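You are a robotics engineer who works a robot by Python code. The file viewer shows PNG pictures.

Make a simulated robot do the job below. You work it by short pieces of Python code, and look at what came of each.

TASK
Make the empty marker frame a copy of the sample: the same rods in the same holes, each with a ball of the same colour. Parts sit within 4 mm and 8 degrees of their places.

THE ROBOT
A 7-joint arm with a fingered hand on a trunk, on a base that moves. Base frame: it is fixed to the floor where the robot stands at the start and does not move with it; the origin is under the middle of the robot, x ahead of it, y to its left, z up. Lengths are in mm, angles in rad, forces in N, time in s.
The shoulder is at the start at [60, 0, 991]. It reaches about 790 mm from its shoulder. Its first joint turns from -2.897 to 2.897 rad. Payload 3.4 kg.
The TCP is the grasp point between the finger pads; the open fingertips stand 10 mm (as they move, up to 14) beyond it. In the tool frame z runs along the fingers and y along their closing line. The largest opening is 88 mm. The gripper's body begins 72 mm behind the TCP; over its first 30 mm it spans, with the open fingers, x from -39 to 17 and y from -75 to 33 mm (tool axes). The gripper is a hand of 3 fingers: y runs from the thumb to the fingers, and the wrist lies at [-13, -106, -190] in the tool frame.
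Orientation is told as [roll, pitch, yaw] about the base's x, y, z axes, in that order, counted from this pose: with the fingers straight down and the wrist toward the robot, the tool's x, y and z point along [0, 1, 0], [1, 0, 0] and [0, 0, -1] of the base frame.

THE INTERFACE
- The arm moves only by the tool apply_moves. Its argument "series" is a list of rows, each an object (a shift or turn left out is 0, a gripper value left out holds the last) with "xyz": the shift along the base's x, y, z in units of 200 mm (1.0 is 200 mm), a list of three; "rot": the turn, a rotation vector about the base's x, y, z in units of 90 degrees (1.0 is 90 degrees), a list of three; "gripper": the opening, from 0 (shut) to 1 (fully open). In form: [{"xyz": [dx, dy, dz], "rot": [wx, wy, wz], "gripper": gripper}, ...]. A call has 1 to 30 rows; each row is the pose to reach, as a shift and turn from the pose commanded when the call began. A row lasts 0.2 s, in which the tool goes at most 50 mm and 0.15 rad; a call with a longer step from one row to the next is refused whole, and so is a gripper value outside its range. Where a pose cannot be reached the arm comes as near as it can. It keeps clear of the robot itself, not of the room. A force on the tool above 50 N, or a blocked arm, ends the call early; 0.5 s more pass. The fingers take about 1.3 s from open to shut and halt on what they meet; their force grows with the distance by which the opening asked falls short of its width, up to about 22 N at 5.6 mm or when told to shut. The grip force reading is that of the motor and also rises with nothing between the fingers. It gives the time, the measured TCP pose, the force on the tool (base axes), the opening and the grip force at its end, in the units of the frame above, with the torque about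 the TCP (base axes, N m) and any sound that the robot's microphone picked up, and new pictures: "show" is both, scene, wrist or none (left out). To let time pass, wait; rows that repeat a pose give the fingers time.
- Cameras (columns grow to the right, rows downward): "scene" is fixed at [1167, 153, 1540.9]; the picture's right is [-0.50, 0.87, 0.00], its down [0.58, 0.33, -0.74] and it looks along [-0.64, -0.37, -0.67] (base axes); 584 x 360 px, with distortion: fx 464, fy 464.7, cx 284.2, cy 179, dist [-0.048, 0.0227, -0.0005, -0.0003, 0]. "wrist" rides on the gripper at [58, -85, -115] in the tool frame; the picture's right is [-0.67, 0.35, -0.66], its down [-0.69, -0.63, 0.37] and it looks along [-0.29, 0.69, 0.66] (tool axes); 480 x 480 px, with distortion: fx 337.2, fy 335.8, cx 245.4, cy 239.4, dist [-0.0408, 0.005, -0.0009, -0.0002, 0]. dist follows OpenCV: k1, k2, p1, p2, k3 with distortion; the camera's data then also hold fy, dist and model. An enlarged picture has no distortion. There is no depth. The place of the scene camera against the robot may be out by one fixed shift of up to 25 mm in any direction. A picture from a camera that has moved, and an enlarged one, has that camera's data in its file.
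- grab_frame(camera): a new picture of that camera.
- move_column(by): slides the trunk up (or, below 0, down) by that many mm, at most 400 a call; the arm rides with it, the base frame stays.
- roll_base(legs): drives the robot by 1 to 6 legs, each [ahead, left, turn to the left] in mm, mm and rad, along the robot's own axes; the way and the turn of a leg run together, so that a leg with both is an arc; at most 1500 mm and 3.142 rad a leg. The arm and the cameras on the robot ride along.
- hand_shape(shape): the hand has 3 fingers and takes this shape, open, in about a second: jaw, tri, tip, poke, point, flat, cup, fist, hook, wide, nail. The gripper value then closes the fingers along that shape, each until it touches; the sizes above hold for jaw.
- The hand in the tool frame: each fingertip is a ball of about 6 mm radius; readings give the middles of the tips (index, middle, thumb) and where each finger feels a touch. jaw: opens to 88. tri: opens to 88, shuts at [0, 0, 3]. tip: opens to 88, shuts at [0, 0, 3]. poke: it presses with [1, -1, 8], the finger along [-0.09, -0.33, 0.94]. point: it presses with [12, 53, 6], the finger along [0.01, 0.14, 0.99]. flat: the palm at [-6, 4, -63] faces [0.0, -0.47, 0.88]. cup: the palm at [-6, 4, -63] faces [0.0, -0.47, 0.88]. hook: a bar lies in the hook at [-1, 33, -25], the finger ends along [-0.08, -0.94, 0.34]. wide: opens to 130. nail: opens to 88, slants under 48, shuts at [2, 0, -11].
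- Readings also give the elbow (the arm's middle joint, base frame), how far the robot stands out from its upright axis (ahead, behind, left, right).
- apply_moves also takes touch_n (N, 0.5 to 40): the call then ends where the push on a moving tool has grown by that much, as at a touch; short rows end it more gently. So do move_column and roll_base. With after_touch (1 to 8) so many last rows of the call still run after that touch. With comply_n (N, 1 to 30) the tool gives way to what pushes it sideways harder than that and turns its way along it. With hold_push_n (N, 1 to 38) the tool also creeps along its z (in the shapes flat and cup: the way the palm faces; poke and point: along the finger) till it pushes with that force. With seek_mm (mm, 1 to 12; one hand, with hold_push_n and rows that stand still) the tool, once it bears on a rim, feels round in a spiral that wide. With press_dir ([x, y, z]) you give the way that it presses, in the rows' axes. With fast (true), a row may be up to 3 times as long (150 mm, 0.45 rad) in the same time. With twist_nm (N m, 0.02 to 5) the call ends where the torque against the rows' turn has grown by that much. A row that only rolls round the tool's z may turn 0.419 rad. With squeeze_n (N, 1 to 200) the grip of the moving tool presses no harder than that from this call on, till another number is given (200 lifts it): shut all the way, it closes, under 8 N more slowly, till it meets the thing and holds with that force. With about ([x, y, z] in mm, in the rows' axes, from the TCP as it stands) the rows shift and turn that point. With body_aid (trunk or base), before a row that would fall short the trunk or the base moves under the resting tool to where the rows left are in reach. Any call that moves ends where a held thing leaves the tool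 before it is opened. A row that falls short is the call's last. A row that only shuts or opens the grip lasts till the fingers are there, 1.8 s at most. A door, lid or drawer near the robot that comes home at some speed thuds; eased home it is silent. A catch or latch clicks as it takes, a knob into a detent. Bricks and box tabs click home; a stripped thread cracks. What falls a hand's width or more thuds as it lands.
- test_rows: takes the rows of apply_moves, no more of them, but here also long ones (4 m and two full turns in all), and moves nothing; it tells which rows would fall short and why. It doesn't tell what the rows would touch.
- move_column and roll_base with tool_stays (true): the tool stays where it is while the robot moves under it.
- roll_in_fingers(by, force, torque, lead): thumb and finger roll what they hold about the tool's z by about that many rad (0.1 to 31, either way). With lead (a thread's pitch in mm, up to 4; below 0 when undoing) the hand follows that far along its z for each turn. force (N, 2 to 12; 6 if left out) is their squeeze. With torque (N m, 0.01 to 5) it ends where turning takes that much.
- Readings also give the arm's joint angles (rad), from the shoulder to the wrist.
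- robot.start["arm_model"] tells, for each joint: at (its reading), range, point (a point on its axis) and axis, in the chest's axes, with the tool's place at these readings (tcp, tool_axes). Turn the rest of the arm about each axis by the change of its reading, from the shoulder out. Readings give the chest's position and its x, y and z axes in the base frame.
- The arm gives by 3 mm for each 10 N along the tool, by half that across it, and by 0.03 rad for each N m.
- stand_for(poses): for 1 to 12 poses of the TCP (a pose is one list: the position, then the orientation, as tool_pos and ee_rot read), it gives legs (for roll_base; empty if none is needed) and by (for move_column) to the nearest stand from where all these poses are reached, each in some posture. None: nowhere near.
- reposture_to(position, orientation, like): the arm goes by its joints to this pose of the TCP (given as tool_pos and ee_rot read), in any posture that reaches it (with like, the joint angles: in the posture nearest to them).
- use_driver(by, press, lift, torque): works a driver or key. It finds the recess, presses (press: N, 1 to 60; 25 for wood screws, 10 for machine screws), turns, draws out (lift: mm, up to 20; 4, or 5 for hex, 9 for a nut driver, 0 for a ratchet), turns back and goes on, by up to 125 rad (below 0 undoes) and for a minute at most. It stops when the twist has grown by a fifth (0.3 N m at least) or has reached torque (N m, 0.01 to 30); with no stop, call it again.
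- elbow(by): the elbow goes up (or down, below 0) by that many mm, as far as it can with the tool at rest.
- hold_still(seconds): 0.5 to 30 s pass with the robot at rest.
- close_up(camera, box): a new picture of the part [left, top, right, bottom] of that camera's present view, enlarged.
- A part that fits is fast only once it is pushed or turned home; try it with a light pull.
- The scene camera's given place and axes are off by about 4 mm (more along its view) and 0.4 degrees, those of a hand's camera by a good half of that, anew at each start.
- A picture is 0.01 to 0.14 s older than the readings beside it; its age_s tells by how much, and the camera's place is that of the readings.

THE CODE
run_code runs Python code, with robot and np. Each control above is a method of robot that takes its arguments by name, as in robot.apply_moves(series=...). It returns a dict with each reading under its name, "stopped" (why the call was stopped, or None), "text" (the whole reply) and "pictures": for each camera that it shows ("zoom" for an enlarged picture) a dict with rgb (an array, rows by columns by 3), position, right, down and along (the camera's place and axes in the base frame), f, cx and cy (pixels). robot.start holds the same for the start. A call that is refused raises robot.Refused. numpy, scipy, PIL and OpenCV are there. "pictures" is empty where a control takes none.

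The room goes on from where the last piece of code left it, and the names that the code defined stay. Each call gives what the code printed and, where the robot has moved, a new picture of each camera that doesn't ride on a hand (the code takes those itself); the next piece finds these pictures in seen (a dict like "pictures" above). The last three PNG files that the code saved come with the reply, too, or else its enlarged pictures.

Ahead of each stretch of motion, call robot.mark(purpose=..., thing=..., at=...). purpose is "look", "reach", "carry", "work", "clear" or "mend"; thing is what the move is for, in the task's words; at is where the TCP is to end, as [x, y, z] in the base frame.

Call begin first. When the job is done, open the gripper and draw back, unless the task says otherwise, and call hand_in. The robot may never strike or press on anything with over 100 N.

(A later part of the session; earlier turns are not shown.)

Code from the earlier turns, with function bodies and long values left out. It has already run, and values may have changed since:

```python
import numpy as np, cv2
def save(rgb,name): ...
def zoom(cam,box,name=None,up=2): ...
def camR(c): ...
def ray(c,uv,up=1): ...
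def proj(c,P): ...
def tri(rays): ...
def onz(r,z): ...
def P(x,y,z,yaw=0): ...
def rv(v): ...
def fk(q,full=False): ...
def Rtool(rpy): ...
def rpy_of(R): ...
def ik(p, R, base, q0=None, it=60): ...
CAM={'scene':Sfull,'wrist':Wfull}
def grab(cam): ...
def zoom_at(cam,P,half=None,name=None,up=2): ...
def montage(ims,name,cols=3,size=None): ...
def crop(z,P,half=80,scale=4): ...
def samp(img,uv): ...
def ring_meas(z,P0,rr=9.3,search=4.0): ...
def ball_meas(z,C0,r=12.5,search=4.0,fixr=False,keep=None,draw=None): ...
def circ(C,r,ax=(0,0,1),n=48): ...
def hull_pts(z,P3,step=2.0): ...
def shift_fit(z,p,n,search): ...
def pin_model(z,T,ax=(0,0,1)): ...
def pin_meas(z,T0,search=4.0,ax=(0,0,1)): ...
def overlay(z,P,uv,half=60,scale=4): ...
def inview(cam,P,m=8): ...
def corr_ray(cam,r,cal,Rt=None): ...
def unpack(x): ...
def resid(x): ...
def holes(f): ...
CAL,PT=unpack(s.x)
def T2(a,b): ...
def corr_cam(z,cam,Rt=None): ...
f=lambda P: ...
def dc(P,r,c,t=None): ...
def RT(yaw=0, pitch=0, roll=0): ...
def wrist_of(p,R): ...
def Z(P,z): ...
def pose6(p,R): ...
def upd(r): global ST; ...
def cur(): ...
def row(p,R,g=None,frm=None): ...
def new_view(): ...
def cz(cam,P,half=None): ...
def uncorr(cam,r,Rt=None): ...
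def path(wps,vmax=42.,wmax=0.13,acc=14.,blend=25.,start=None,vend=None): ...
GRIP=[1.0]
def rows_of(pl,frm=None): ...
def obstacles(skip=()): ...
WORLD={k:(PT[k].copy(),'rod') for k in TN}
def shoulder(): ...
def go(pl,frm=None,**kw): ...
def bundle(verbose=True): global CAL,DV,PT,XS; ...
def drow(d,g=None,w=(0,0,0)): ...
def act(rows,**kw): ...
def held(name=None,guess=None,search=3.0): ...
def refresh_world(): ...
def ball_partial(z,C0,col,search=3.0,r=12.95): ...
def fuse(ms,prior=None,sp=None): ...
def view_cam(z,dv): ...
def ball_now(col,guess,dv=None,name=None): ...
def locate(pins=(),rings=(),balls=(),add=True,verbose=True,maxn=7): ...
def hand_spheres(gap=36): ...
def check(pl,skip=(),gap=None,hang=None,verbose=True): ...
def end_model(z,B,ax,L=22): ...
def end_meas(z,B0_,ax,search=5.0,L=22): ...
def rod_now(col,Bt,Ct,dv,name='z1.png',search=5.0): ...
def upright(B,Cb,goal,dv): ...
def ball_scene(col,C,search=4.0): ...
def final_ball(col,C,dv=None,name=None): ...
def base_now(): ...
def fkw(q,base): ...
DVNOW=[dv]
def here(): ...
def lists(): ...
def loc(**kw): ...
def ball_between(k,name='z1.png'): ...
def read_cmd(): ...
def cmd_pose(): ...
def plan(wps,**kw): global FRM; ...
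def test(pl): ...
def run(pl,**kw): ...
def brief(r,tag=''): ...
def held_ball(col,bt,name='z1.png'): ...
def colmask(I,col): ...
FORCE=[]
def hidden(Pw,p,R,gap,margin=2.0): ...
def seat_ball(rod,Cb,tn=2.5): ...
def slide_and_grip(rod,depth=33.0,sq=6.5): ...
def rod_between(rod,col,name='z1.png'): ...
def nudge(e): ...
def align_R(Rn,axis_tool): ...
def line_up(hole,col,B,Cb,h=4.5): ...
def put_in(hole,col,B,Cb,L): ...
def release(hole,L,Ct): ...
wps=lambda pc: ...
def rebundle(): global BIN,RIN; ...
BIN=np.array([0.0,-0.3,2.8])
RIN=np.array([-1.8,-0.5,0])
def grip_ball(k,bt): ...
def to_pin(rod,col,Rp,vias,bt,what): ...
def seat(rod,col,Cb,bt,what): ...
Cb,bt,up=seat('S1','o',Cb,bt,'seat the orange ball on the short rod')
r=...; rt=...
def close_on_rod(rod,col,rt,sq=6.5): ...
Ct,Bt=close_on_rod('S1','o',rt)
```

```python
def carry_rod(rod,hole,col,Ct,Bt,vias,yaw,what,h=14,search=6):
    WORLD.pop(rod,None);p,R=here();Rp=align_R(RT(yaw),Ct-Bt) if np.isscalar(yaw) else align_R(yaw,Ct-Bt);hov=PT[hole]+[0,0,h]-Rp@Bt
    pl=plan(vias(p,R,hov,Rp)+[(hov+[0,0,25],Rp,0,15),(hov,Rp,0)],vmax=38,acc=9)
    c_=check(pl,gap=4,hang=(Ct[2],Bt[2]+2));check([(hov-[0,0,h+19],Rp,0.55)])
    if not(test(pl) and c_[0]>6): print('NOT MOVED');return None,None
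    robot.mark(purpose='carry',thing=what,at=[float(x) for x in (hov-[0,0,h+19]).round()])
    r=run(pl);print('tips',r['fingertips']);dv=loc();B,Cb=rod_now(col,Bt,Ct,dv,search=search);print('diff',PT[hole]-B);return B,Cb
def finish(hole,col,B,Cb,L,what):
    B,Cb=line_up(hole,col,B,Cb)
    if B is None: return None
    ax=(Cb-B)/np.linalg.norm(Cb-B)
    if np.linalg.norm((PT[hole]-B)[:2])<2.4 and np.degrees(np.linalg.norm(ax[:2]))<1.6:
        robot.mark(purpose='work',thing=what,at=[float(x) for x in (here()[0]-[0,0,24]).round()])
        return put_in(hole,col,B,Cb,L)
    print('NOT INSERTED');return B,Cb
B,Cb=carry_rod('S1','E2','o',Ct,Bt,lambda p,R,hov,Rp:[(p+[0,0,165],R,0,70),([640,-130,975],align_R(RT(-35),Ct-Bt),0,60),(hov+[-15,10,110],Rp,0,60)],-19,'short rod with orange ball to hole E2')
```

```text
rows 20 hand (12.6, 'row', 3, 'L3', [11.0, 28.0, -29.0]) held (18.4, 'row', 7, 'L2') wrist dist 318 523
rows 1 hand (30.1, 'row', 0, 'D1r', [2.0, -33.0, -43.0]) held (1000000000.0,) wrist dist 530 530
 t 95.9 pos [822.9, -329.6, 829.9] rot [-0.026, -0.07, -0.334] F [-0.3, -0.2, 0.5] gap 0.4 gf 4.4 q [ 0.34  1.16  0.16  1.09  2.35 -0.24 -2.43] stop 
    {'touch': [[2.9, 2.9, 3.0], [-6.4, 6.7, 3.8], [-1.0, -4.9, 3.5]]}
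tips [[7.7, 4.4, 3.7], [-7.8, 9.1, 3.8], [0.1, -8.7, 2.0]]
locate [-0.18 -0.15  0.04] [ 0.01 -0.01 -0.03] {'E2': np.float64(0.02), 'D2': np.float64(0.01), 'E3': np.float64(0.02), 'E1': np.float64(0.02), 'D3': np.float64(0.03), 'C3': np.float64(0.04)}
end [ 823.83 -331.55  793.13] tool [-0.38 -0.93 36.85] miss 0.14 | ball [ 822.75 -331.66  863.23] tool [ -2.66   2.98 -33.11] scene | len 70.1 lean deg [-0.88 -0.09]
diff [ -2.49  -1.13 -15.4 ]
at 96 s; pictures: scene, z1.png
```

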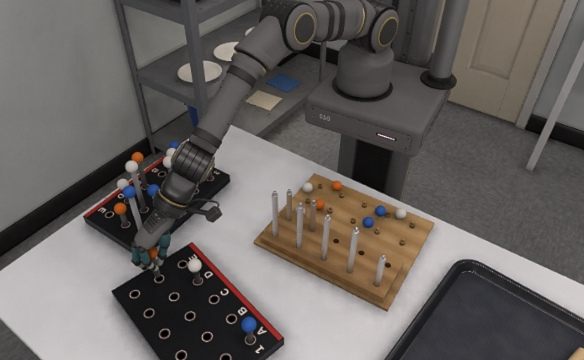

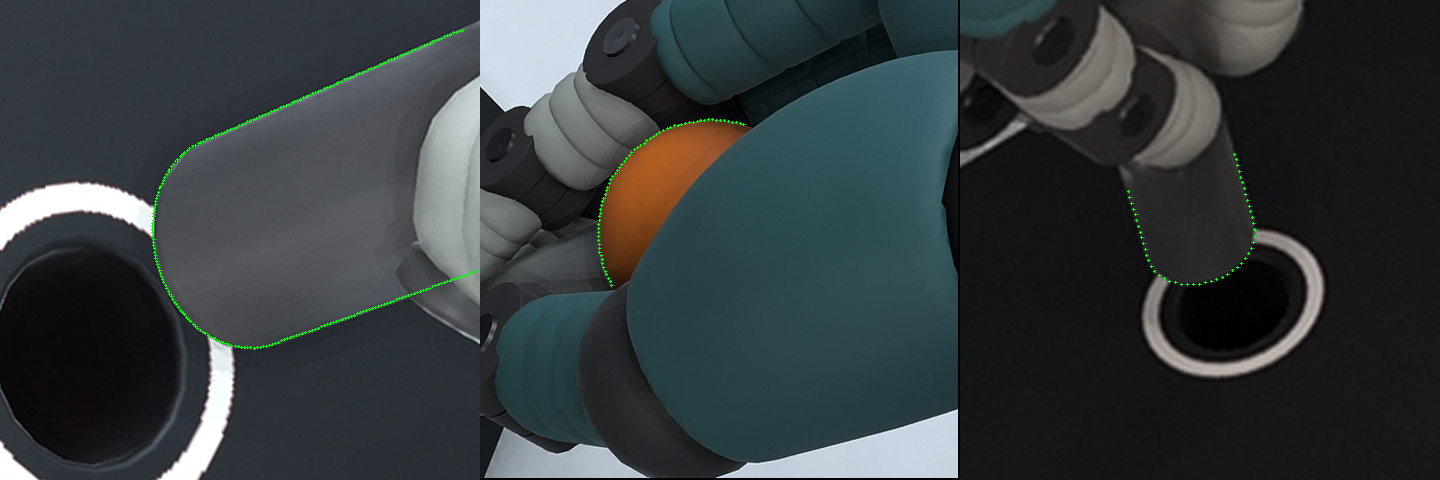

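```python
Cb,Ct=finish('E2','o',B,Cb,51.1,'set the short rod into hole E2')
```

```text
move [ -1.92  -1.08 -10.89] [-0.09  0.88  0.  ]
 t 97.2 pos [819.5, -330.9, 817.6] rot [-0.036, -0.061, -0.333] F [0.1, 0.0, 0.1] gap 0.8 gf 4.1 q [ 0.33  1.18  0.14  1.08  2.34 -0.24 -2.42] stop 
    {'touch': [[3.4, 3.6, 2.8], [-6.0, 6.9, 4.4], [-1.4, -4.3, 3.3]]}
locate [ 0.33 -0.27 -0.82] [-0.01  0.02  0.05] {'E2': np.float64(0.04), 'E1': np.float64(0.07), 'D2': np.float64(0.01), 'E3': np.float64(0.01), 'D3': np.float64(0.02), 'C3': np.float64(0.04)}
end [ 820.52 -333.08  781.93] tool [-0.33 -0.85 34.9 ] miss 0.01 | ball [ 820.6  -333.04  852.05] tool [ -2.78   3.48 -35.05] scene | len 70.1 lean deg [0.06 0.04]
diff [ 0.82  0.4  -4.19]
 t 99.4 pos [820.3, -330.4, 795.1] rot [-0.036, -0.063, -0.332] F [0.7, 0.0, 2.2] gap 0.0 gf 4.5 q [ 0.31  1.25  0.12  1.03  2.31 -0.21 -2.38] stop 
    {'touch': [[3.2, 2.8, 2.7], [-5.5, 5.4, 3.5], [-0.6, -4.2, 4.6]]}
locate [ 0.88 -0.41  0.07] [-0.  0.  0.] {'E1': np.float64(0.02), 'D2': np.float64(0.0), 'D3': np.float64(0.02), 'C2': np.float64(0.01), 'C3': np.float64(0.02)}
ball [ 820.63 -332.32  829.  ] in tool [ -2.83   2.1  -33.68] n 63 71 miss 0.02
ball from its place [-0.71  0.36  0.16]
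at 99 s; pictures: scene, z1.png, z2.png
```

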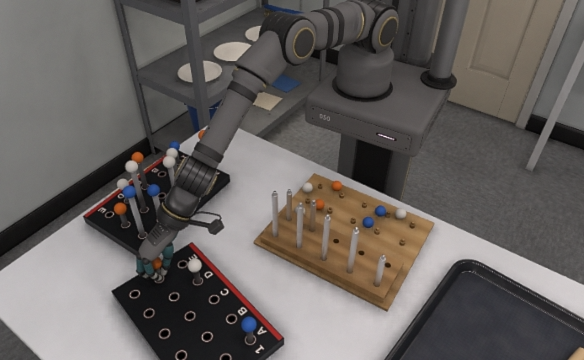

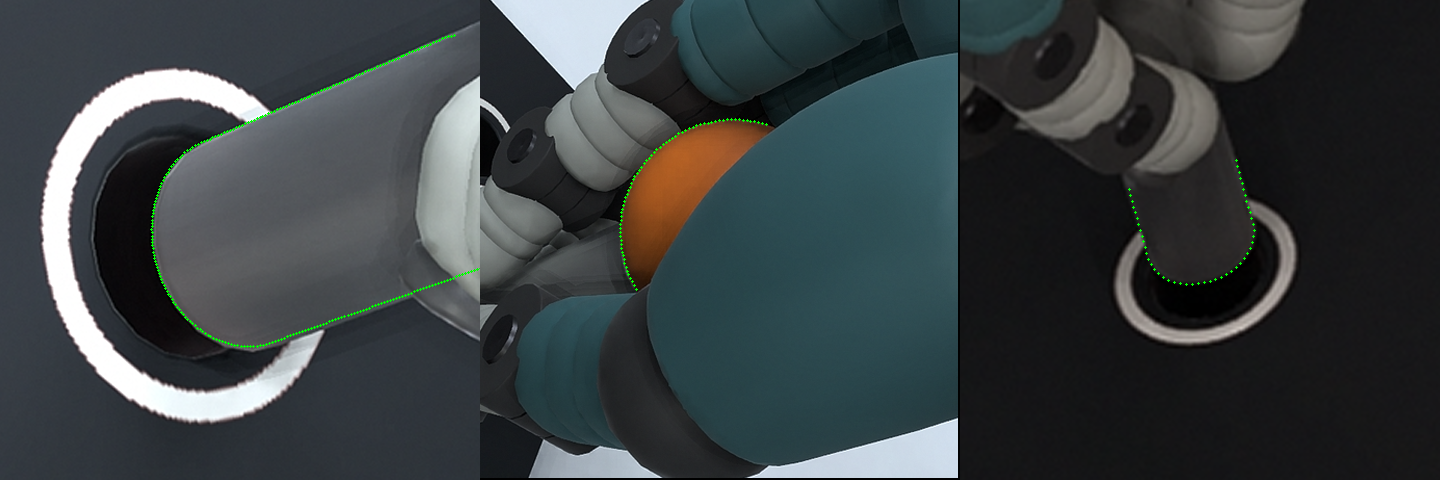

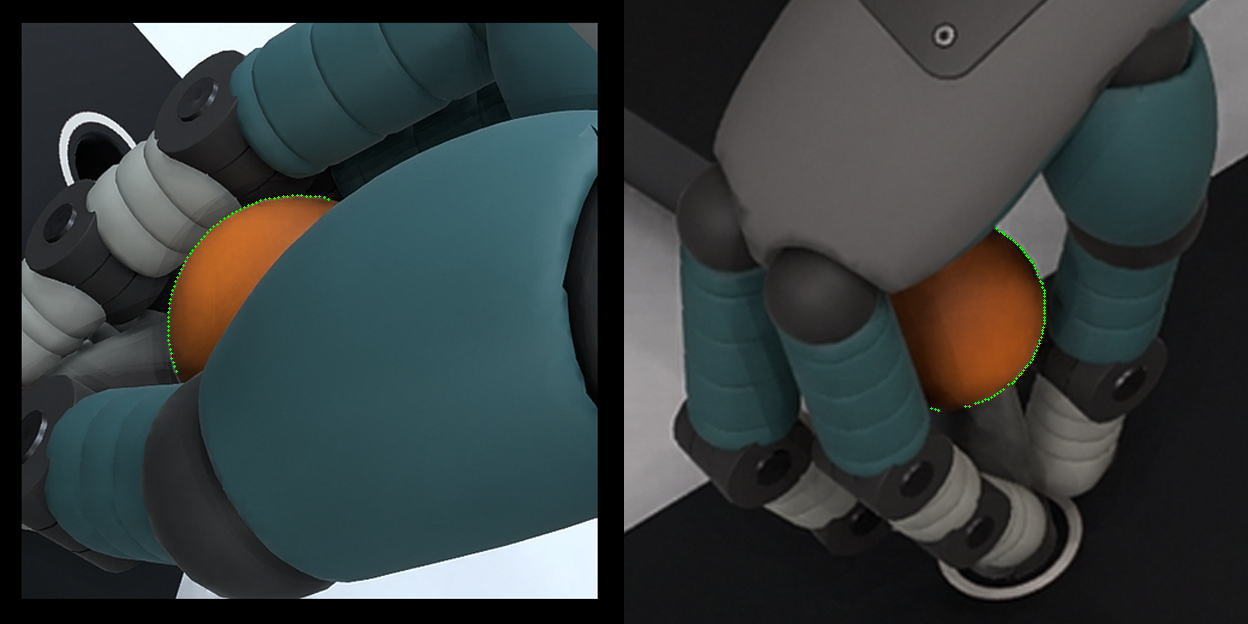

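```python
Ct_E2=Ct
ex=np.array([0.9987,-0.0506,0]);ey=np.array([0.0506,0.9987,0]);BLK=np.array([526.8,-208.2,777.7])
def box_clear(p,R,gap):
    S=hand_spheres(gap);C=p+S[:,:3]@R.T;q=C-BLK;u=q@ex;v_=q@ey
    def dist(u0,u1,v0,v1,zt): 
        du=np.maximum(np.maximum(u0-u,u-u1),0);dv_=np.maximum(np.maximum(v0-v_,v_-v1),0);dz=np.maximum(C[:,2]-zt,0);return (np.sqrt(du**2+dv_**2+dz**2)-S[:,3]).min().round(1)
    return dict(block=dist(0,100,0,290,777.7),board=dist(-150,108,-14,304,760))
keep=dict(WORLD)
for k,yaws in (('o2',(-30,-15,0,15)),('w2',(-95,-103,-110,80,70)),('w1',(-90,-60,-15,-7,0)),('o1',(-30,-15,0)),('b1',(-20,0,15)),('w3',(-20,0,15))):
    for y in yaws:
        R=RT(y);pp=PT[k]-R@BIN;print(k,y,box_clear(pp,R,39),box_clear(pp,R,20)['block'],end=' ');check([(pp,R,0.45)],skip=(k,))
WORLD['M2']=(PT['M2']+[0,0,2.5],'rodball');R=RT(-103);print('w2 with ball on M2',end=' ');check([(PT['w2']-R@BIN+[0,0,h],R,0.45) for h in (60,0)],skip=('w2',));WORLD.update(keep)
for rod in ('M1','M2'):
    for y in (-75,-60,-45,-5):
        R=RT(y);print(rod,y,end=' ');check([(PT[rod]+[0,0,2.5]-R@BIN,R,0.45)],skip=(rod,))
```

```text
o2 -30 {'block': np.float64(16.3), 'board': np.float64(5.1)} 23.2 rows 1 hand (-0.6, 'row', 0, 'w2', [-9.0, 34.0, -8.0]) held (1000000000.0,) wrist dist 226 226
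o2 -15 {'block': np.float64(15.7), 'board': np.float64(5.1)} 23.1 rows 1 hand (-1.7, 'row', 0, 'w2', [-9.0, 34.0, -8.0]) held (1000000000.0,) wrist dist 214 214
o2 0 {'block': np.float64(16.4), 'board': np.float64(5.1)} 24.1 rows 1 hand (3.2, 'row', 0, 'w2', [-9.0, 34.0, -8.0]) held (1000000000.0,) wrist dist 211 211
o2 15 {'block': np.float64(15.6), 'board': np.float64(5.1)} 22.9 rows 1 hand (11.2, 'row', 0, 'w2', [-9.0, 34.0, -8.0]) held (1000000000.0,) wrist dist 217 217
w2 -95 {'block': np.float64(1.6), 'board': np.float64(5.1)} 0.9 rows 1 hand (6.8, 'row', 0, 'L3', [62.0, -95.0, -125.0]) held (1000000000.0,) wrist dist 347 347
w2 -103 {'block': np.float64(2.6), 'board': np.float64(5.1)} 4.0 rows 1 hand (1.4, 'row', 0, 'L2', [62.0, -95.0, -125.0]) held (1000000000.0,) wrist dist 360 360
w2 -110 {'block': np.float64(-0.7), 'board': np.float64(5.1)} 2.1 rows 1 hand (-11.9, 'row', 0, 'L2', [62.0, -95.0, -125.0]) held (1000000000.0,) wrist dist 370 370
w2 80 {'block': np.float64(-3.6), 'board': np.float64(5.1)} -2.5 rows 1 hand (-3.4, 'row', 0, 'M1', [-22.0, 10.0, -88.0]) held (1000000000.0,) wrist dist 350 350
w2 70 {'block': np.float64(-6.9), 'board': np.float64(5.1)} -5.9 rows 1 hand (-6.5, 'row', 0, 'M1', [-22.0, 10.0, -88.0]) held (1000000000.0,) wrist dist 333 333
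w1 -90 {'block': np.float64(80.9), 'board': np.float64(5.1)} 78.8 rows 1 hand (15.6, 'row', 0, 'peg0', [0.0, -26.0, 3.0]) held (1000000000.0,) wrist dist 266 266
w1 -60 {'block': np.float64(62.8), 'board': np.float64(5.1)} 65.0 rows 1 hand (3.6, 'row', 0, 'peg0', [-0.0, -26.0, 3.0]) held (1000000000.0,) wrist dist 221 221
w1 -15 {'block': np.float64(50.5), 'board': np.float64(5.1)} 56.7 rows 1 hand (4.9, 'row', 0, 'peg0', [0.0, -26.0, 3.0]) held (1000000000.0,) wrist dist 185 185
w1 -7 {'block': np.float64(51.1), 'board': np.float64(5.1)} 57.5 rows 1 hand (5.6, 'row', 0, 'peg5', [7.0, 26.0, 3.0]) held (1000000000.0,) wrist dist 186 186
w1 0 {'block': np.float64(51.5), 'board': np.float64(5.1)} 57.9 rows 1 hand (2.8, 'row', 0, 'peg5', [8.0, 30.0, -2.0]) held (1000000000.0,) wrist dist 189 189
o1 -30 {'block': np.float64(94.3), 'board': np.float64(5.3)} 99.0 rows 1 hand (8.1, 'row', 0, 'peg0', [-7.0, 26.0, 3.0]) held (1000000000.0,) wrist dist 180 180
o1 -15 {'block': np.float64(93.7), 'board': np.float64(5.3)} 98.8 rows 1 hand (12.9, 'row', 0, 'peg1', [7.0, 26.0, 3.0]) held (1000000000.0,) wrist dist 167 167
o1 0 {'block': np.float64(94.6), 'board': np.float64(5.3)} 99.9 rows 1 hand (6.7, 'row', 0, 'peg1', [7.0, 26.0, 3.0]) held (1000000000.0,) wrist dist 161 161
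b1 -20 {'block': np.float64(26.0), 'board': np.float64(5.1)} 32.8 rows 1 hand (0.4, 'row', 0, 'b2', [0.0, -29.0, -4.0]) held (1000000000.0,) wrist dist 268 268
b1 0 {'block': np.float64(26.8), 'board': np.float64(5.1)} 34.0 rows 1 hand (1.6, 'row', 0, 'b2', [0.0, -29.0, -4.0]) held (1000000000.0,) wrist dist 245 245
b1 15 {'block': np.float64(26.0), 'board': np.float64(5.1)} 32.8 rows 1 hand (6.6, 'row', 0, 'b2', [0.0, -29.0, -4.0]) held (1000000000.0,) wrist dist 237 237
w3 -20 {'block': np.float64(90.5), 'board': np.float64(5.3)} 95.6 rows 1 hand (4.5, 'row', 0, 'peg3', [-7.0, 26.0, 3.0]) held (1000000000.0,) wrist dist 278 278
w3 0 {'block': np.float64(91.5), 'board': np.float64(5.3)} 96.8 rows 1 hand (12.7, 'row', 0, 'peg3', [-7.0, 26.0, 3.0]) held (1000000000.0,) wrist dist 249 249
w3 15 {'block': np.float64(90.5), 'board': np.float64(5.3)} 95.6 rows 1 hand (11.1, 'row', 0, 'peg4', [7.0, 26.0, 3.0]) held (1000000000.0,) wrist dist 233 233
w2 with ball on M2 rows 2 hand (-0.7, 'row', 1, 'M2', [-0.0, -58.0, -92.0]) held (1000000000.0,) wrist dist 341 360
M1 -75 rows 1 hand (23.2, 'row', 0, 'M2', [0.0, -29.0, -4.0]) held (1000000000.0,) wrist dist 317 317
M1 -60 rows 1 hand (22.2, 'row', 0, 'L1', [11.0, 36.0, -37.0]) held (1000000000.0,) wrist dist 291 291
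M1 -45 rows 1 hand (12.5, 'row', 0, 'L1', [11.0, 38.0, -29.0]) held (1000000000.0,) wrist dist 267 267
M1 -5 rows 1 hand (5.5, 'row', 0, 'L1', [11.0, 38.0, -29.0]) held (1000000000.0,) wrist dist 241 241
M2 -75 rows 1 hand (15.9, 'row', 0, 'M1', [-9.0, 34.0, -8.0]) held (1000000000.0,) wrist dist 342 342
M2 -60 rows 1 hand (19.4, 'row', 0, 'M1', [-9.0, 34.0, -8.0]) held (1000000000.0,) wrist dist 314 314
M2 -45 rows 1 hand (12.2, 'row', 0, 'L2', [11.0, 38.0, -29.0]) held (1000000000.0,) wrist dist 289 289
M2 -5 rows 1 hand (5.4, 'row', 0, 'L2', [11.0, 38.0, -29.0]) held (1000000000.0,) wrist dist 248 248
at 99 s; pictures: none, as the robot has not moved
```

```python
p,R=here()
for ro in (8,12,16):
    for y in (-98,-102):
        Rg=RT(y,0,ro);pp=PT['w2']-Rg@BIN;print(ro,y,box_clear(pp,Rg,37),box_clear(pp,Rg,20)['block'],end=' ');check([(pp+[0,0,h],Rg,0.43) for h in (60,0)],skip=('w2',))
pc=release('E2',51.1,Ct_E2)
pl=plan([(pc+[0,0,12],R,0.55,6),(pc+[0,0,85],R,0.55,25),([770,-315,955],RT(-50),0.45)]);c_=check(pl,skip=('E2r',))
if test(pl) and c_[0]>6:
    r=run(pl)
    robot.mark(purpose='reach',thing='white ball for a medium rod',at=[513,-179,775])
    r=upd(robot.roll_base(legs=[[-155,80,0]]));brief(r);print(r['robot x, y, heading'],r['chest position'])
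    dv=loc();final_ball('o',PT['E2']+[0,0,51.1],dv,'z2.png');save(cv2.resize(CAM['wrist']['rgb'],None,fx=2,fy=2),'w.png')
```

```text
8 -98 {'block': np.float64(3.7), 'board': np.float64(4.3)} 2.9 rows 2 hand (19.1, 'row', 1, 'L3', [62.0, -95.0, -125.0]) held (1000000000.0,) wrist dist 310 331
8 -102 {'block': np.float64(4.2), 'board': np.float64(4.3)} 4.4 rows 2 hand (16.2, 'row', 1, 'L3', [62.0, -95.0, -125.0]) held (1000000000.0,) wrist dist 318 338
12 -98 {'block': np.float64(4.1), 'board': np.float64(3.8)} 3.4 rows 2 hand (24.5, 'row', 1, 'o2', [0.0, -28.0, -4.0]) held (1000000000.0,) wrist dist 300 322
12 -102 {'block': np.float64(4.7), 'board': np.float64(3.8)} 4.6 rows 2 hand (23.1, 'row', 1, 'L3', [62.0, -95.0, -125.0]) held (1000000000.0,) wrist dist 308 330
16 -98 {'block': np.float64(4.2), 'board': np.float64(3.3)} 3.5 rows 2 hand (23.6, 'row', 1, 'o2', [1.0, -30.0, -12.0]) held (1000000000.0,) wrist dist 291 315
16 -102 {'block': np.float64(4.9), 'board': np.float64(3.3)} 4.7 rows 2 hand (25.6, 'row', 1, 'o2', [1.0, -30.0, -12.0]) held (1000000000.0,) wrist dist 299 322
 t 101.0 pos [819.6, -330.3, 794.5] rot [-0.037, -0.061, -0.333] F [-0.1, 1.0, -0.3] gap 47.8 gf 0.0 q [ 0.31  1.25  0.12  1.03  2.31 -0.21 -2.38] stop 
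    {'mean force': [0.14, -0.07, 0.67]}
rows 9 hand (33.5, 'row', 0, 'D1r', [2.0, -34.0, -31.0]) held (1000000000.0,) wrist dist 491 530
 t 103.3 pos [769.5, -314.3, 953.8] rot [0.005, 0.003, -0.866] F [-0.6, 0.6, 0.8] gap 40.5 gf 0.0 q [ 0.15  0.75  0.    1.35  2.44 -0.65 -1.93] stop 
 t 105.0 pos [613.1, -233.2, 954.8] rot [0.005, 0.003, -0.868] F [-1.6, 0.1, -0.4] gap 40.5 gf 0.0 q [ 0.15  0.75  0.    1.34  2.44 -0.65 -1.93] stop 
[-4.6, -88.7, -0.005] [-9.1, -89.3, 1105.5]
locate [-0.91  1.38 -1.58] [0.11 0.05 0.08] {'L1': np.float64(0.03), 'E1': np.float64(0.04), 'C1': np.float64(0.05), 'C2': np.float64(0.05), 'E3': np.float64(0.08), 'D3': np.float64(0.03), 'C3': np.float64(0.02)}
ball [ 821.2  -332.68  829.08] off [-0.13  0.    0.25] n 168 178 miss 0.01
at 105 s; pictures: scene, z2.png, w.png
```

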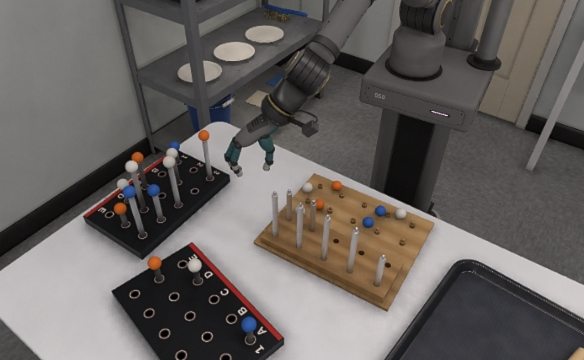

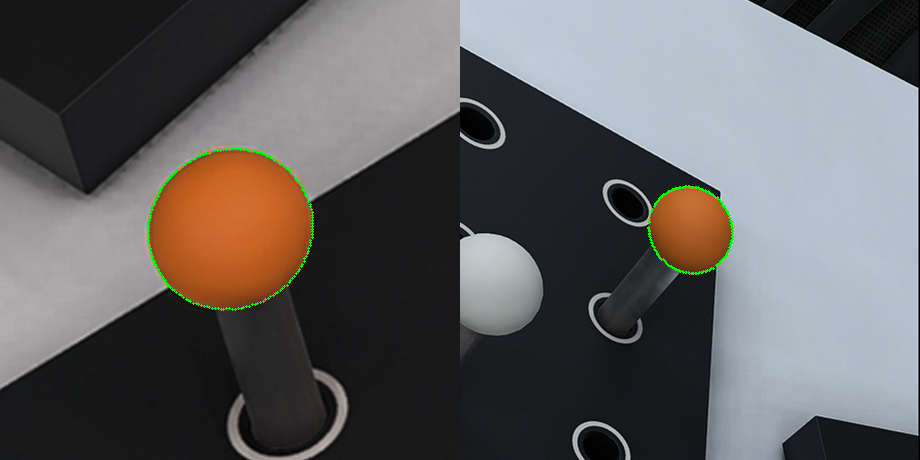

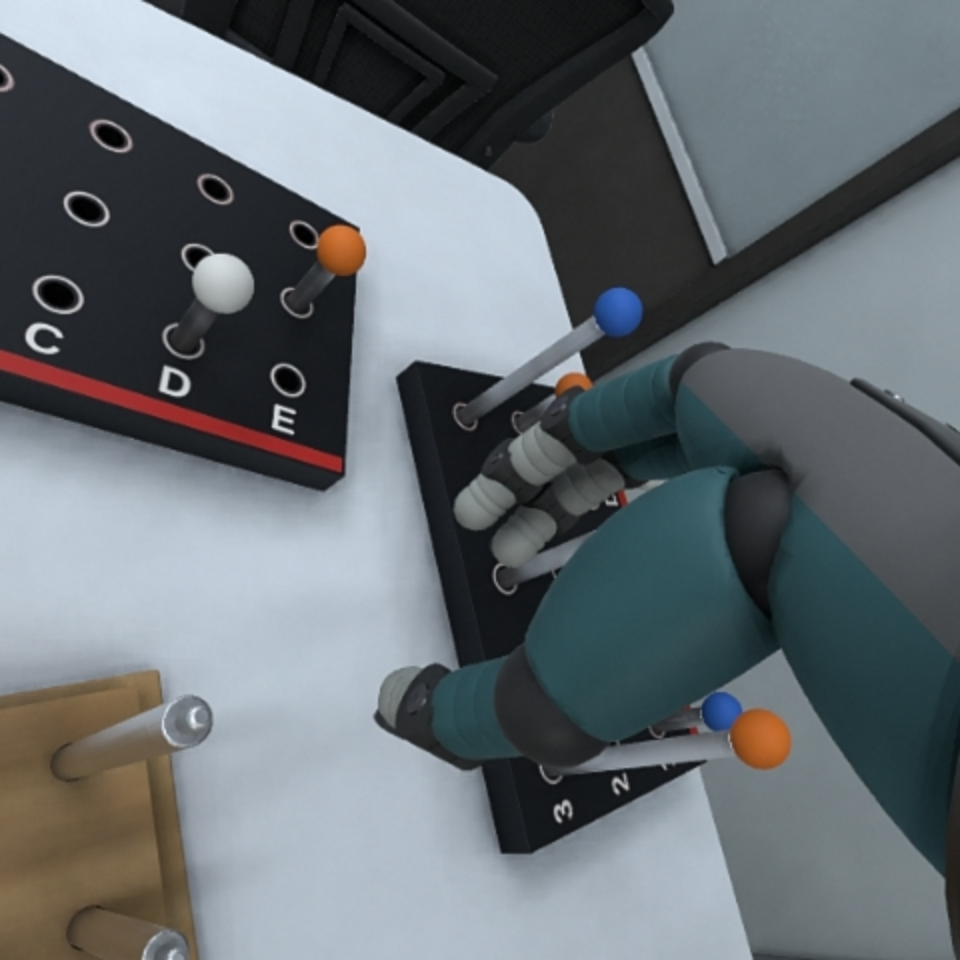

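```python
def to_ball(k,Rg,vias,what,back=(0,0),g=0.44):
    tgt=PT[k]-Rg@BIN;bk=np.r_[back,0]
    pl=plan(vias+[(tgt+[0,0,42]+bk,Rg,g,14),(tgt+[0,0,14],Rg,g)]);c_=check(pl)
    if not(test(pl) and c_[0]>4): print('NOT MOVED');return None
    robot.mark(purpose='reach',thing=what,at=[float(x) for x in tgt.round()])
    r=run(pl);return ball_between(k)
Rg=RT(-101,0,12)
bt=to_ball('w2',Rg,[([520,-200,945],RT(-85,0,8),0.44,40),([497,-179,870],Rg,0.44,30)],'white ball for a medium rod',back=(-5,0))
```

```text
rows 12 hand (9.2, 'row', 11, 'w2', [-0.0, -26.0, 3.0]) held (1000000000.0,) wrist dist 417 487
 t 107.9 pos [509.8, -179.7, 788.5] rot [0.211, -0.009, -1.766] F [0.8, 0.0, 0.7] gap 39.8 gf 0.1 q [-0.26  1.02 -0.24  1.59  2.39 -0.73 -0.57] stop 
locate [ 0.46  0.46 -0.86] [-0.09  0.01 -0.01] {'w2': np.float64(0.03), 'o2': np.float64(0.04), 'M1': np.float64(0.51), 'M2': np.float64(0.32)}
w2 moved [0.01 0.02 0.  ] r 12.91 77 in tool [-0.77 -0.73 15.73] error [-0.77 -0.43 12.93]
at 108 s; pictures: scene, z1.png
```

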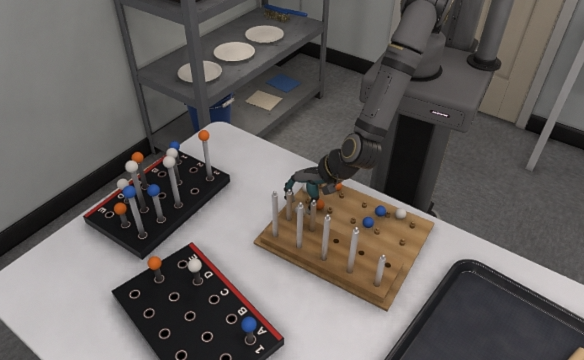

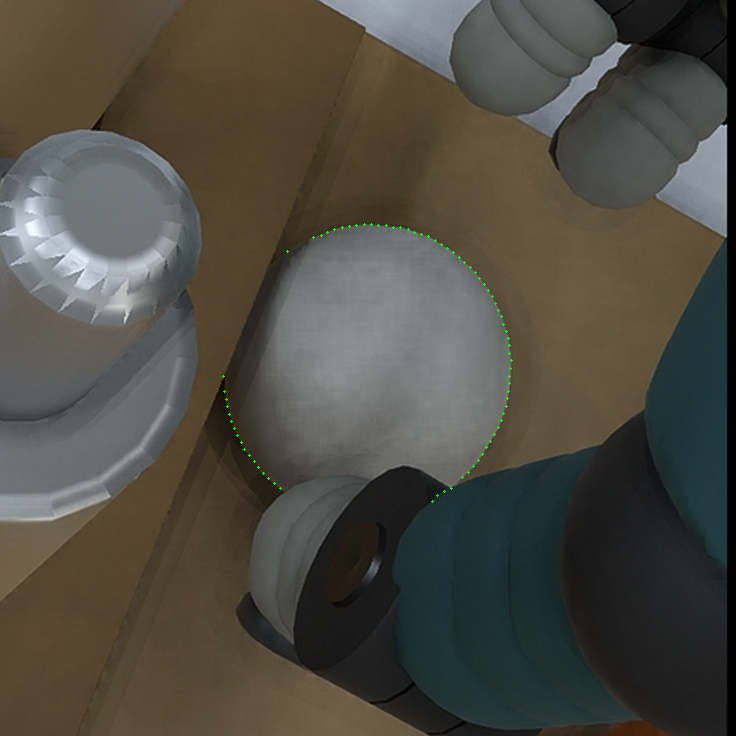

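```python
def recheck_pins():
    for k in lists()[0]:
        z,zs=cz('scene',PT[k]);m=pin_meas(zs,PT[k],3.0);d=onz(m['ray'],PT[k][2])-PT[k];print(k,d[:2],round(m['score'],1),end=' | ')
    print()
recheck_pins()
r=grip_ball('w2',bt)
if 16<r['finger_gap']<24:
    p,R=here();Cb,bt=held_ball('w',BIN,'z2.png')
    Rp=rv([0,0,np.radians(41)])@R
    Cb,bt=to_pin('M1','w',Rp,[(p+[-8,0,45],R,0,20),(p+[0,0,135],rv([0,0,np.radians(25)])@R,0,35)],bt,'white ball onto a medium rod')
```

```text
M1 [0.45 0.09] 8.6 | M2 [-0.41 -0.16] 9.5 | L1 [-0.34 -0.24] 8.8 | L2 [-0.07  0.  ] 7.0 | L3 [0.03 0.06] 7.3 | L4 [-0.05  0.05] 7.3 | M3 [0.06 0.11] 7.5 | 
shift [  1.98  -0.09 -12.8 ]
 t 110.4 pos [513.9, -178.3, 776.1] rot [0.211, -0.007, -1.766] F [0.2, -0.4, -0.6] gap 21.2 gf 4.7 q [-0.26  1.07 -0.26  1.55  2.41 -0.72 -0.57] stop 
    {'touch': [[4.2, 11.8, 3.1], [-6.3, 12.5, 4.4], [-1.1, -12.7, 3.4]]}
tips [[8.1, 15.0, 3.5], [-7.3, 17.1, 2.7], [-0.6, -16.7, 1.6]]
locate [-0.42  0.33 -0.37] [-0.04  0.03 -0.02] {'o2': np.float64(0.06), 'M1': np.float64(0.22), 'M2': np.float64(0.62)}
ball [ 513.35 -178.28  773.57] in tool [-0.52  0.31  2.1 ] n 52 None miss 2.01
rows 10 hand (17.0, 'row', 9, 'M1', [-7.0, 16.0, 3.0]) held (7.2, 'row', 9, 'M1') wrist dist 390 447
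rows 1 hand (25.6, 'row', 0, 'L1', [9.0, 33.0, -8.0]) held (1000000000.0,) wrist dist 404 404
 t 113.0 pos [550.4, -185.0, 895.8] rot [0.209, -0.003, -1.054] F [-0.6, 0.1, -0.4] gap 19.1 gf 8.0 q [-0.15  0.64 -0.26  1.84  2.09 -0.34 -1.09] stop 
    {'touch': [[5.3, 10.4, 2.7], [-6.4, 12.4, 4.3], [0.1, -12.4, 2.8]]}
locate [-0.48  0.17 -0.41] [-0.02 -0.01 -0.  ] {'M1': np.float64(0.51), 'L1': np.float64(0.35), 'M2': np.float64(0.33), 'L2': np.float64(0.15), 'E1': np.float64(0.09), 'C1': np.float64(0.06), 'D2': np.float64(0.0)}
ball [ 549.32 -185.75  891.03] in tool [-1.86  0.49  4.06] n 101 139 miss 0.3
pin-ball [  1.32   0.02 -21.6 ]
at 113 s; pictures: scene, z2.png, z1.png
```

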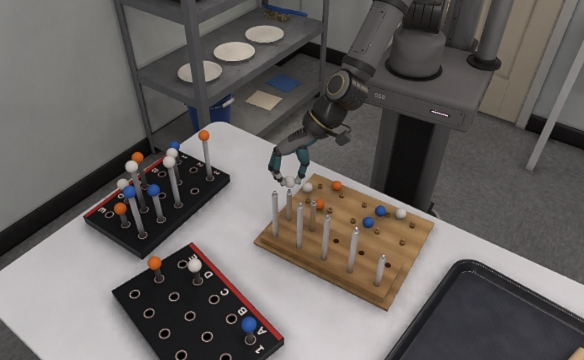

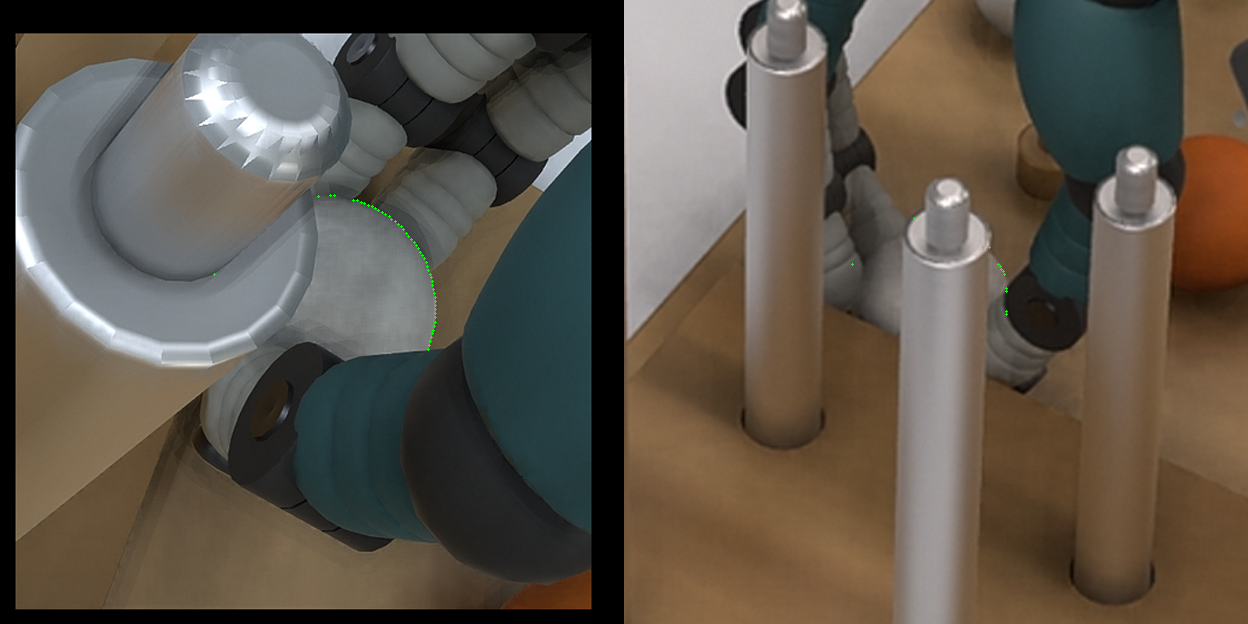

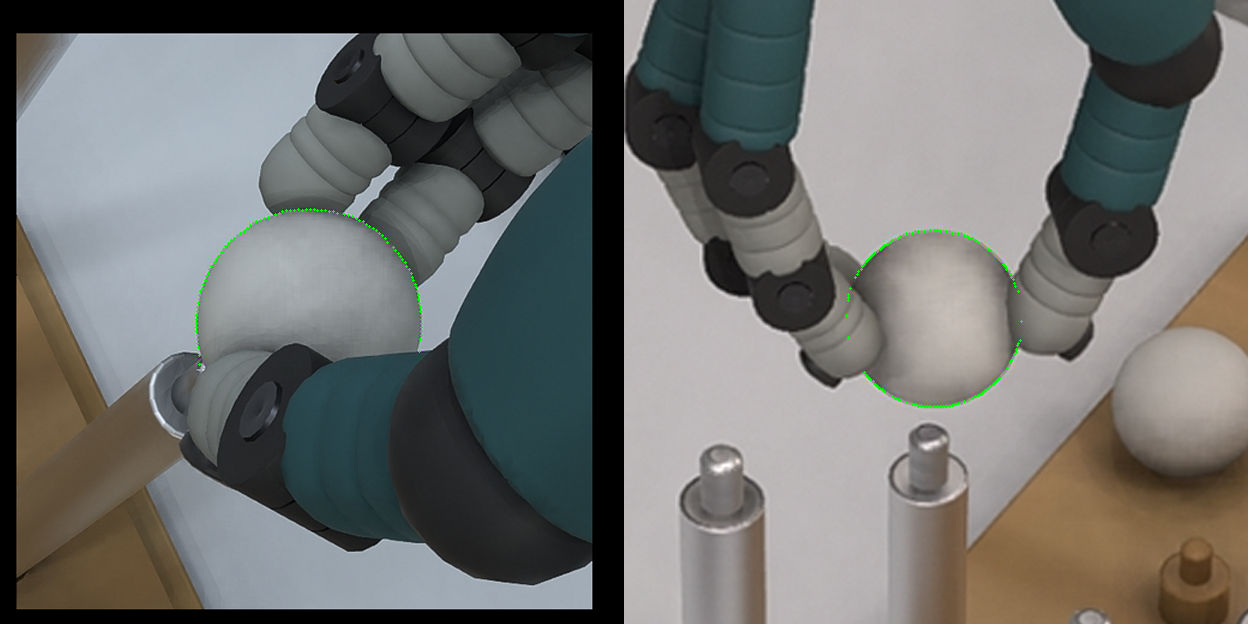

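```python
def update_pin(k):
    z,zs=cz('scene',PT[k]);m=pin_meas(zs,PT[k],3.0);d=onz(m['ray'],PT[k][2])-PT[k]
    if m['score']>6 and np.linalg.norm(d)<2: PT[k]=PT[k]+d
    return d
for k in ('M1','M2','L1'): print(k,update_pin(k))
Cb,bt,up=seat('M1','w',Cb,bt,'seat the white ball on the medium rod')
```

```text
M1 [-0.04 -0.09  0.  ]
M2 [0.25 0.17 0.  ]
L1 [-0.24 -0.18  0.  ]
 t 115.3 pos [551.1, -186.3, 877.2] rot [0.209, -0.003, -1.054] F [0.1, 0.1, 2.0] gap 19.1 gf 7.8 q [-0.21  0.7  -0.33  1.82  2.07 -0.29 -1.03] stop stopped in row 6: the force on the tool changed by as much as was aske
    {'touch': [[5.1, 10.0, 3.4], [-7.3, 12.6, 4.3], [-1.3, -11.7, 3.7]]}
locate [-1.43 -0.39 -1.25] [-0.    0.01 -0.1 ] {'M2': np.float64(0.29), 'L1': np.float64(0.71), 'L2': np.float64(0.05), 'E1': np.float64(0.07), 'C1': np.float64(0.04), 'D2': np.float64(0.01), 'C2': np.float64(0.05)}
ball [ 550.64 -186.25  872.22] in tool [0.26 0.09 3.87] n 106 119 miss 0.45
above seat 0.29 [ 0.05 -0.44]
at 115 s; pictures: scene, z2.png
```

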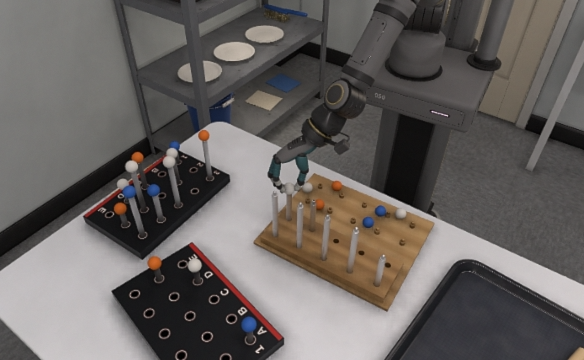

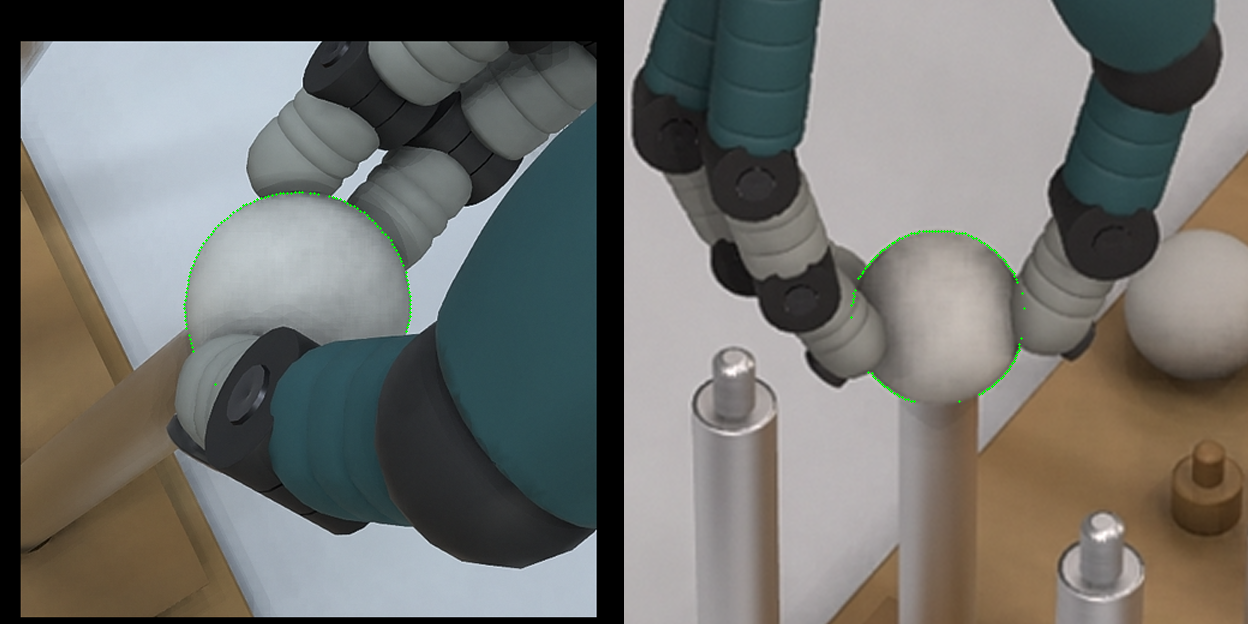

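```python
def leave_to_ball(rod,k,Rg,vias,what,back=(0,0),g=0.45):
    p,R=here();WORLD[rod]=(PT[rod]+[0,0,2.5],'rodball');tgt=PT[k]-Rg@BIN;bk=np.r_[back,0];g0=GRIP[0];GRIP[0]=g
    pl=plan([(p+[0,0,42],R,g,14)]+vias+[(tgt+[0,0,42]+bk,Rg,g,14),(tgt+[0,0,14],Rg,g)]);c_=check(pl);ok=test(pl);GRIP[0]=g0
    if not(ok and c_[0]>3.5): print('NOT MOVED');return None
    robot.mark(purpose='clear',thing='ball on its rod',at=[float(x) for x in p.round()])
    act([drow([0,0,0],g)])
    robot.mark(purpose='reach',thing=what,at=[float(x) for x in tgt.round()])
    r=run(pl);return ball_between(k)
def ball_to_rod(k,bt,rod,yaw,vias,what):
    col=k[0];r=grip_ball(k,bt)
    if not 16<r['finger_gap']<24: print('GRIP?');return None,None,None
    p,R=here();Cb,bt=held_ball(col,BIN,'z2.png');Rp=rv([0,0,np.radians(yaw)-rpy_of(R)[2]])@R
    Cb,bt=to_pin(rod,col,Rp,vias(p,R,Rp),bt,what)
    if Cb is None: return None,bt,None
    if np.linalg.norm((PT[rod]-Cb)[:2])>3: print('NOT SEATED');return Cb,bt,None
    return seat(rod,col,Cb,bt,'seat the '+what)
bt=leave_to_ball('M1','o2',RT(-10),[([480,-160,905],RT(-25),0.45,35)],'orange ball for a medium rod')
```

```text
rows 12 hand (8.0, 'row', 0, 'M1', [0.0, -26.0, 3.0]) held (1000000000.0,) wrist dist 327 404
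 t 116.8 pos [551.1, -186.1, 876.8] rot [0.207, -0.003, -1.054] F [-0.6, -0.2, 0.2] gap 38.7 gf 0.0 q [-0.21  0.7  -0.33  1.82  2.07 -0.29 -1.03] stop 
    {'mean force': [0.2, -0.09, 0.47]}
 t 119.7 pos [471.6, -149.0, 789.1] rot [0.001, 0.003, -0.17] F [-0.1, 0.1, -0.4] gap 39.3 gf 0.1 q [ 0.46  0.79  0.29  2.12  0.29 -0.4  -0.46] stop 
locate [-0.1   0.32 -0.11] [ 0.    0.09 -0.02] {'o2': np.float64(0.07), 'w1': np.float64(0.09), 'M2': np.float64(0.32), 'E1': np.float64(0.1), 'B1': np.float64(0.05), 'B2': np.float64(0.06), 'D3': np.float64(0.03)}
o2 moved [-0.05  0.09  0.  ] r 12.91 101 in tool [-1.09 -0.06 16.9 ] error [-1.09  0.24 14.1 ]
at 120 s; pictures: scene, z1.png
```

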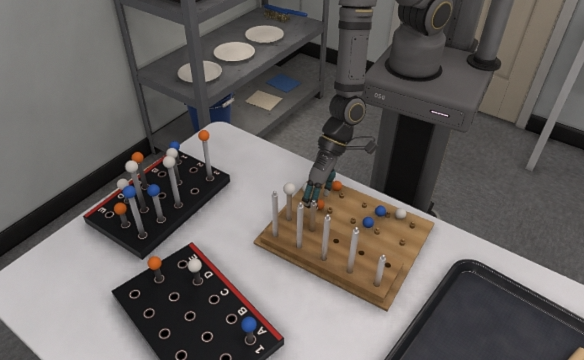

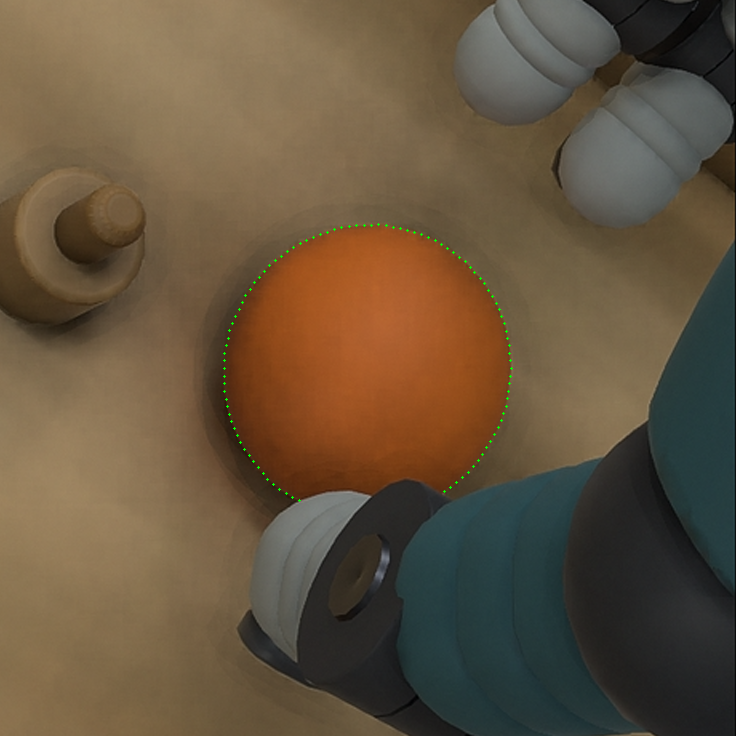

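```python
Cb,bt,up=ball_to_rod('o2',bt,'M2',-48,lambda p,R,Rp:[(p+[0,0,125],rv([0,0,np.radians(-20)])@R,0,60)],'orange ball on a medium rod')
```

```text
shift [ -0.01  -1.09 -14.1 ]
 t 122.1 pos [469.7, -149.2, 776.4] rot [0.001, 0.003, -0.17] F [-0.4, 0.1, 0.8] gap 19.7 gf 4.0 q [ 0.47  0.84  0.29  2.1   0.27 -0.43 -0.45] stop 
    {'touch': [[5.2, 11.1, 4.2], [-5.3, 12.1, 3.7], [1.0, -12.6, 3.4]]}
tips [[7.8, 15.3, 3.4], [-7.8, 15.0, 2.7], [0.8, -17.2, 3.2]]
locate [-0.23 -0.87  0.43] [-0.02  0.05  0.03] {'w1': np.float64(0.2), 'M2': np.float64(0.21), 'E1': np.float64(0.08), 'B1': np.float64(0.07), 'B2': np.float64(0.07), 'D3': np.float64(0.06)}
ball [ 470.98 -149.13  771.81] in tool [1.18 1.35 5.01] n 101 78 miss 0.12
rows 9 hand (19.1, 'row', 8, 'L2', [10.0, 28.0, -15.0]) held (10.1, 'row', 8, 'M2') wrist dist 323 422
rows 1 hand (15.1, 'row', 0, 'L2', [11.0, 37.0, -29.0]) held (1000000000.0,) wrist dist 423 423
 t 124.7 pos [552.3, -124.0, 897.8] rot [-0.002, -0.001, -0.837] F [-0.9, 0.9, -0.6] gap 18.3 gf 8.1 q [-0.05  0.65  0.04  1.74  2.07 -0.6  -1.36] stop 
    {'touch': [[5.3, 11.8, 4.2], [-5.7, 11.5, 3.2], [0.0, -11.9, 3.3]]}
locate [-0.   -0.22 -0.44] [-0.06 -0.04 -0.06] {'M2': np.float64(0.16), 'L2': np.float64(0.1), 'L3': np.float64(0.16), 'C1': np.float64(0.07), 'B1': np.float64(0.07), 'E1': np.float64(0.11), 'C2': np.float64(0.06)}
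ball [ 553.56 -123.95  894.18] in tool [1.12 0.64 3.19] n 122 123 miss 0.52
pin-ball [  1.31  -1.45 -24.75]
 t 126.4 pos [553.7, -126.4, 875.7] rot [0.0, -0.001, -0.837] F [0.2, -0.4, 1.9] gap 18.9 gf 6.5 q [-0.07  0.71  0.02  1.72  2.02 -0.57 -1.29] stop 
    {'touch': [[5.9, 12.4, 4.5], [-4.6, 11.2, 3.0], [2.0, -11.0, 3.3]]}
locate [-0.08  1.45 -0.75] [0.01 0.01 0.02] {'L2': np.float64(0.17), 'L3': np.float64(0.13), 'C1': np.float64(0.01), 'B1': np.float64(0.05), 'E1': np.float64(0.1), 'C2': np.float64(0.09), 'D2': np.float64(0.04)}
ball [ 554.98 -125.98  871.97] in tool [0.32 1.67 2.97] n 121 131 miss 0.41
above seat 0.05 [ 0.11 -0.57]
at 126 s; pictures: scene, z1.png, z2.png
```

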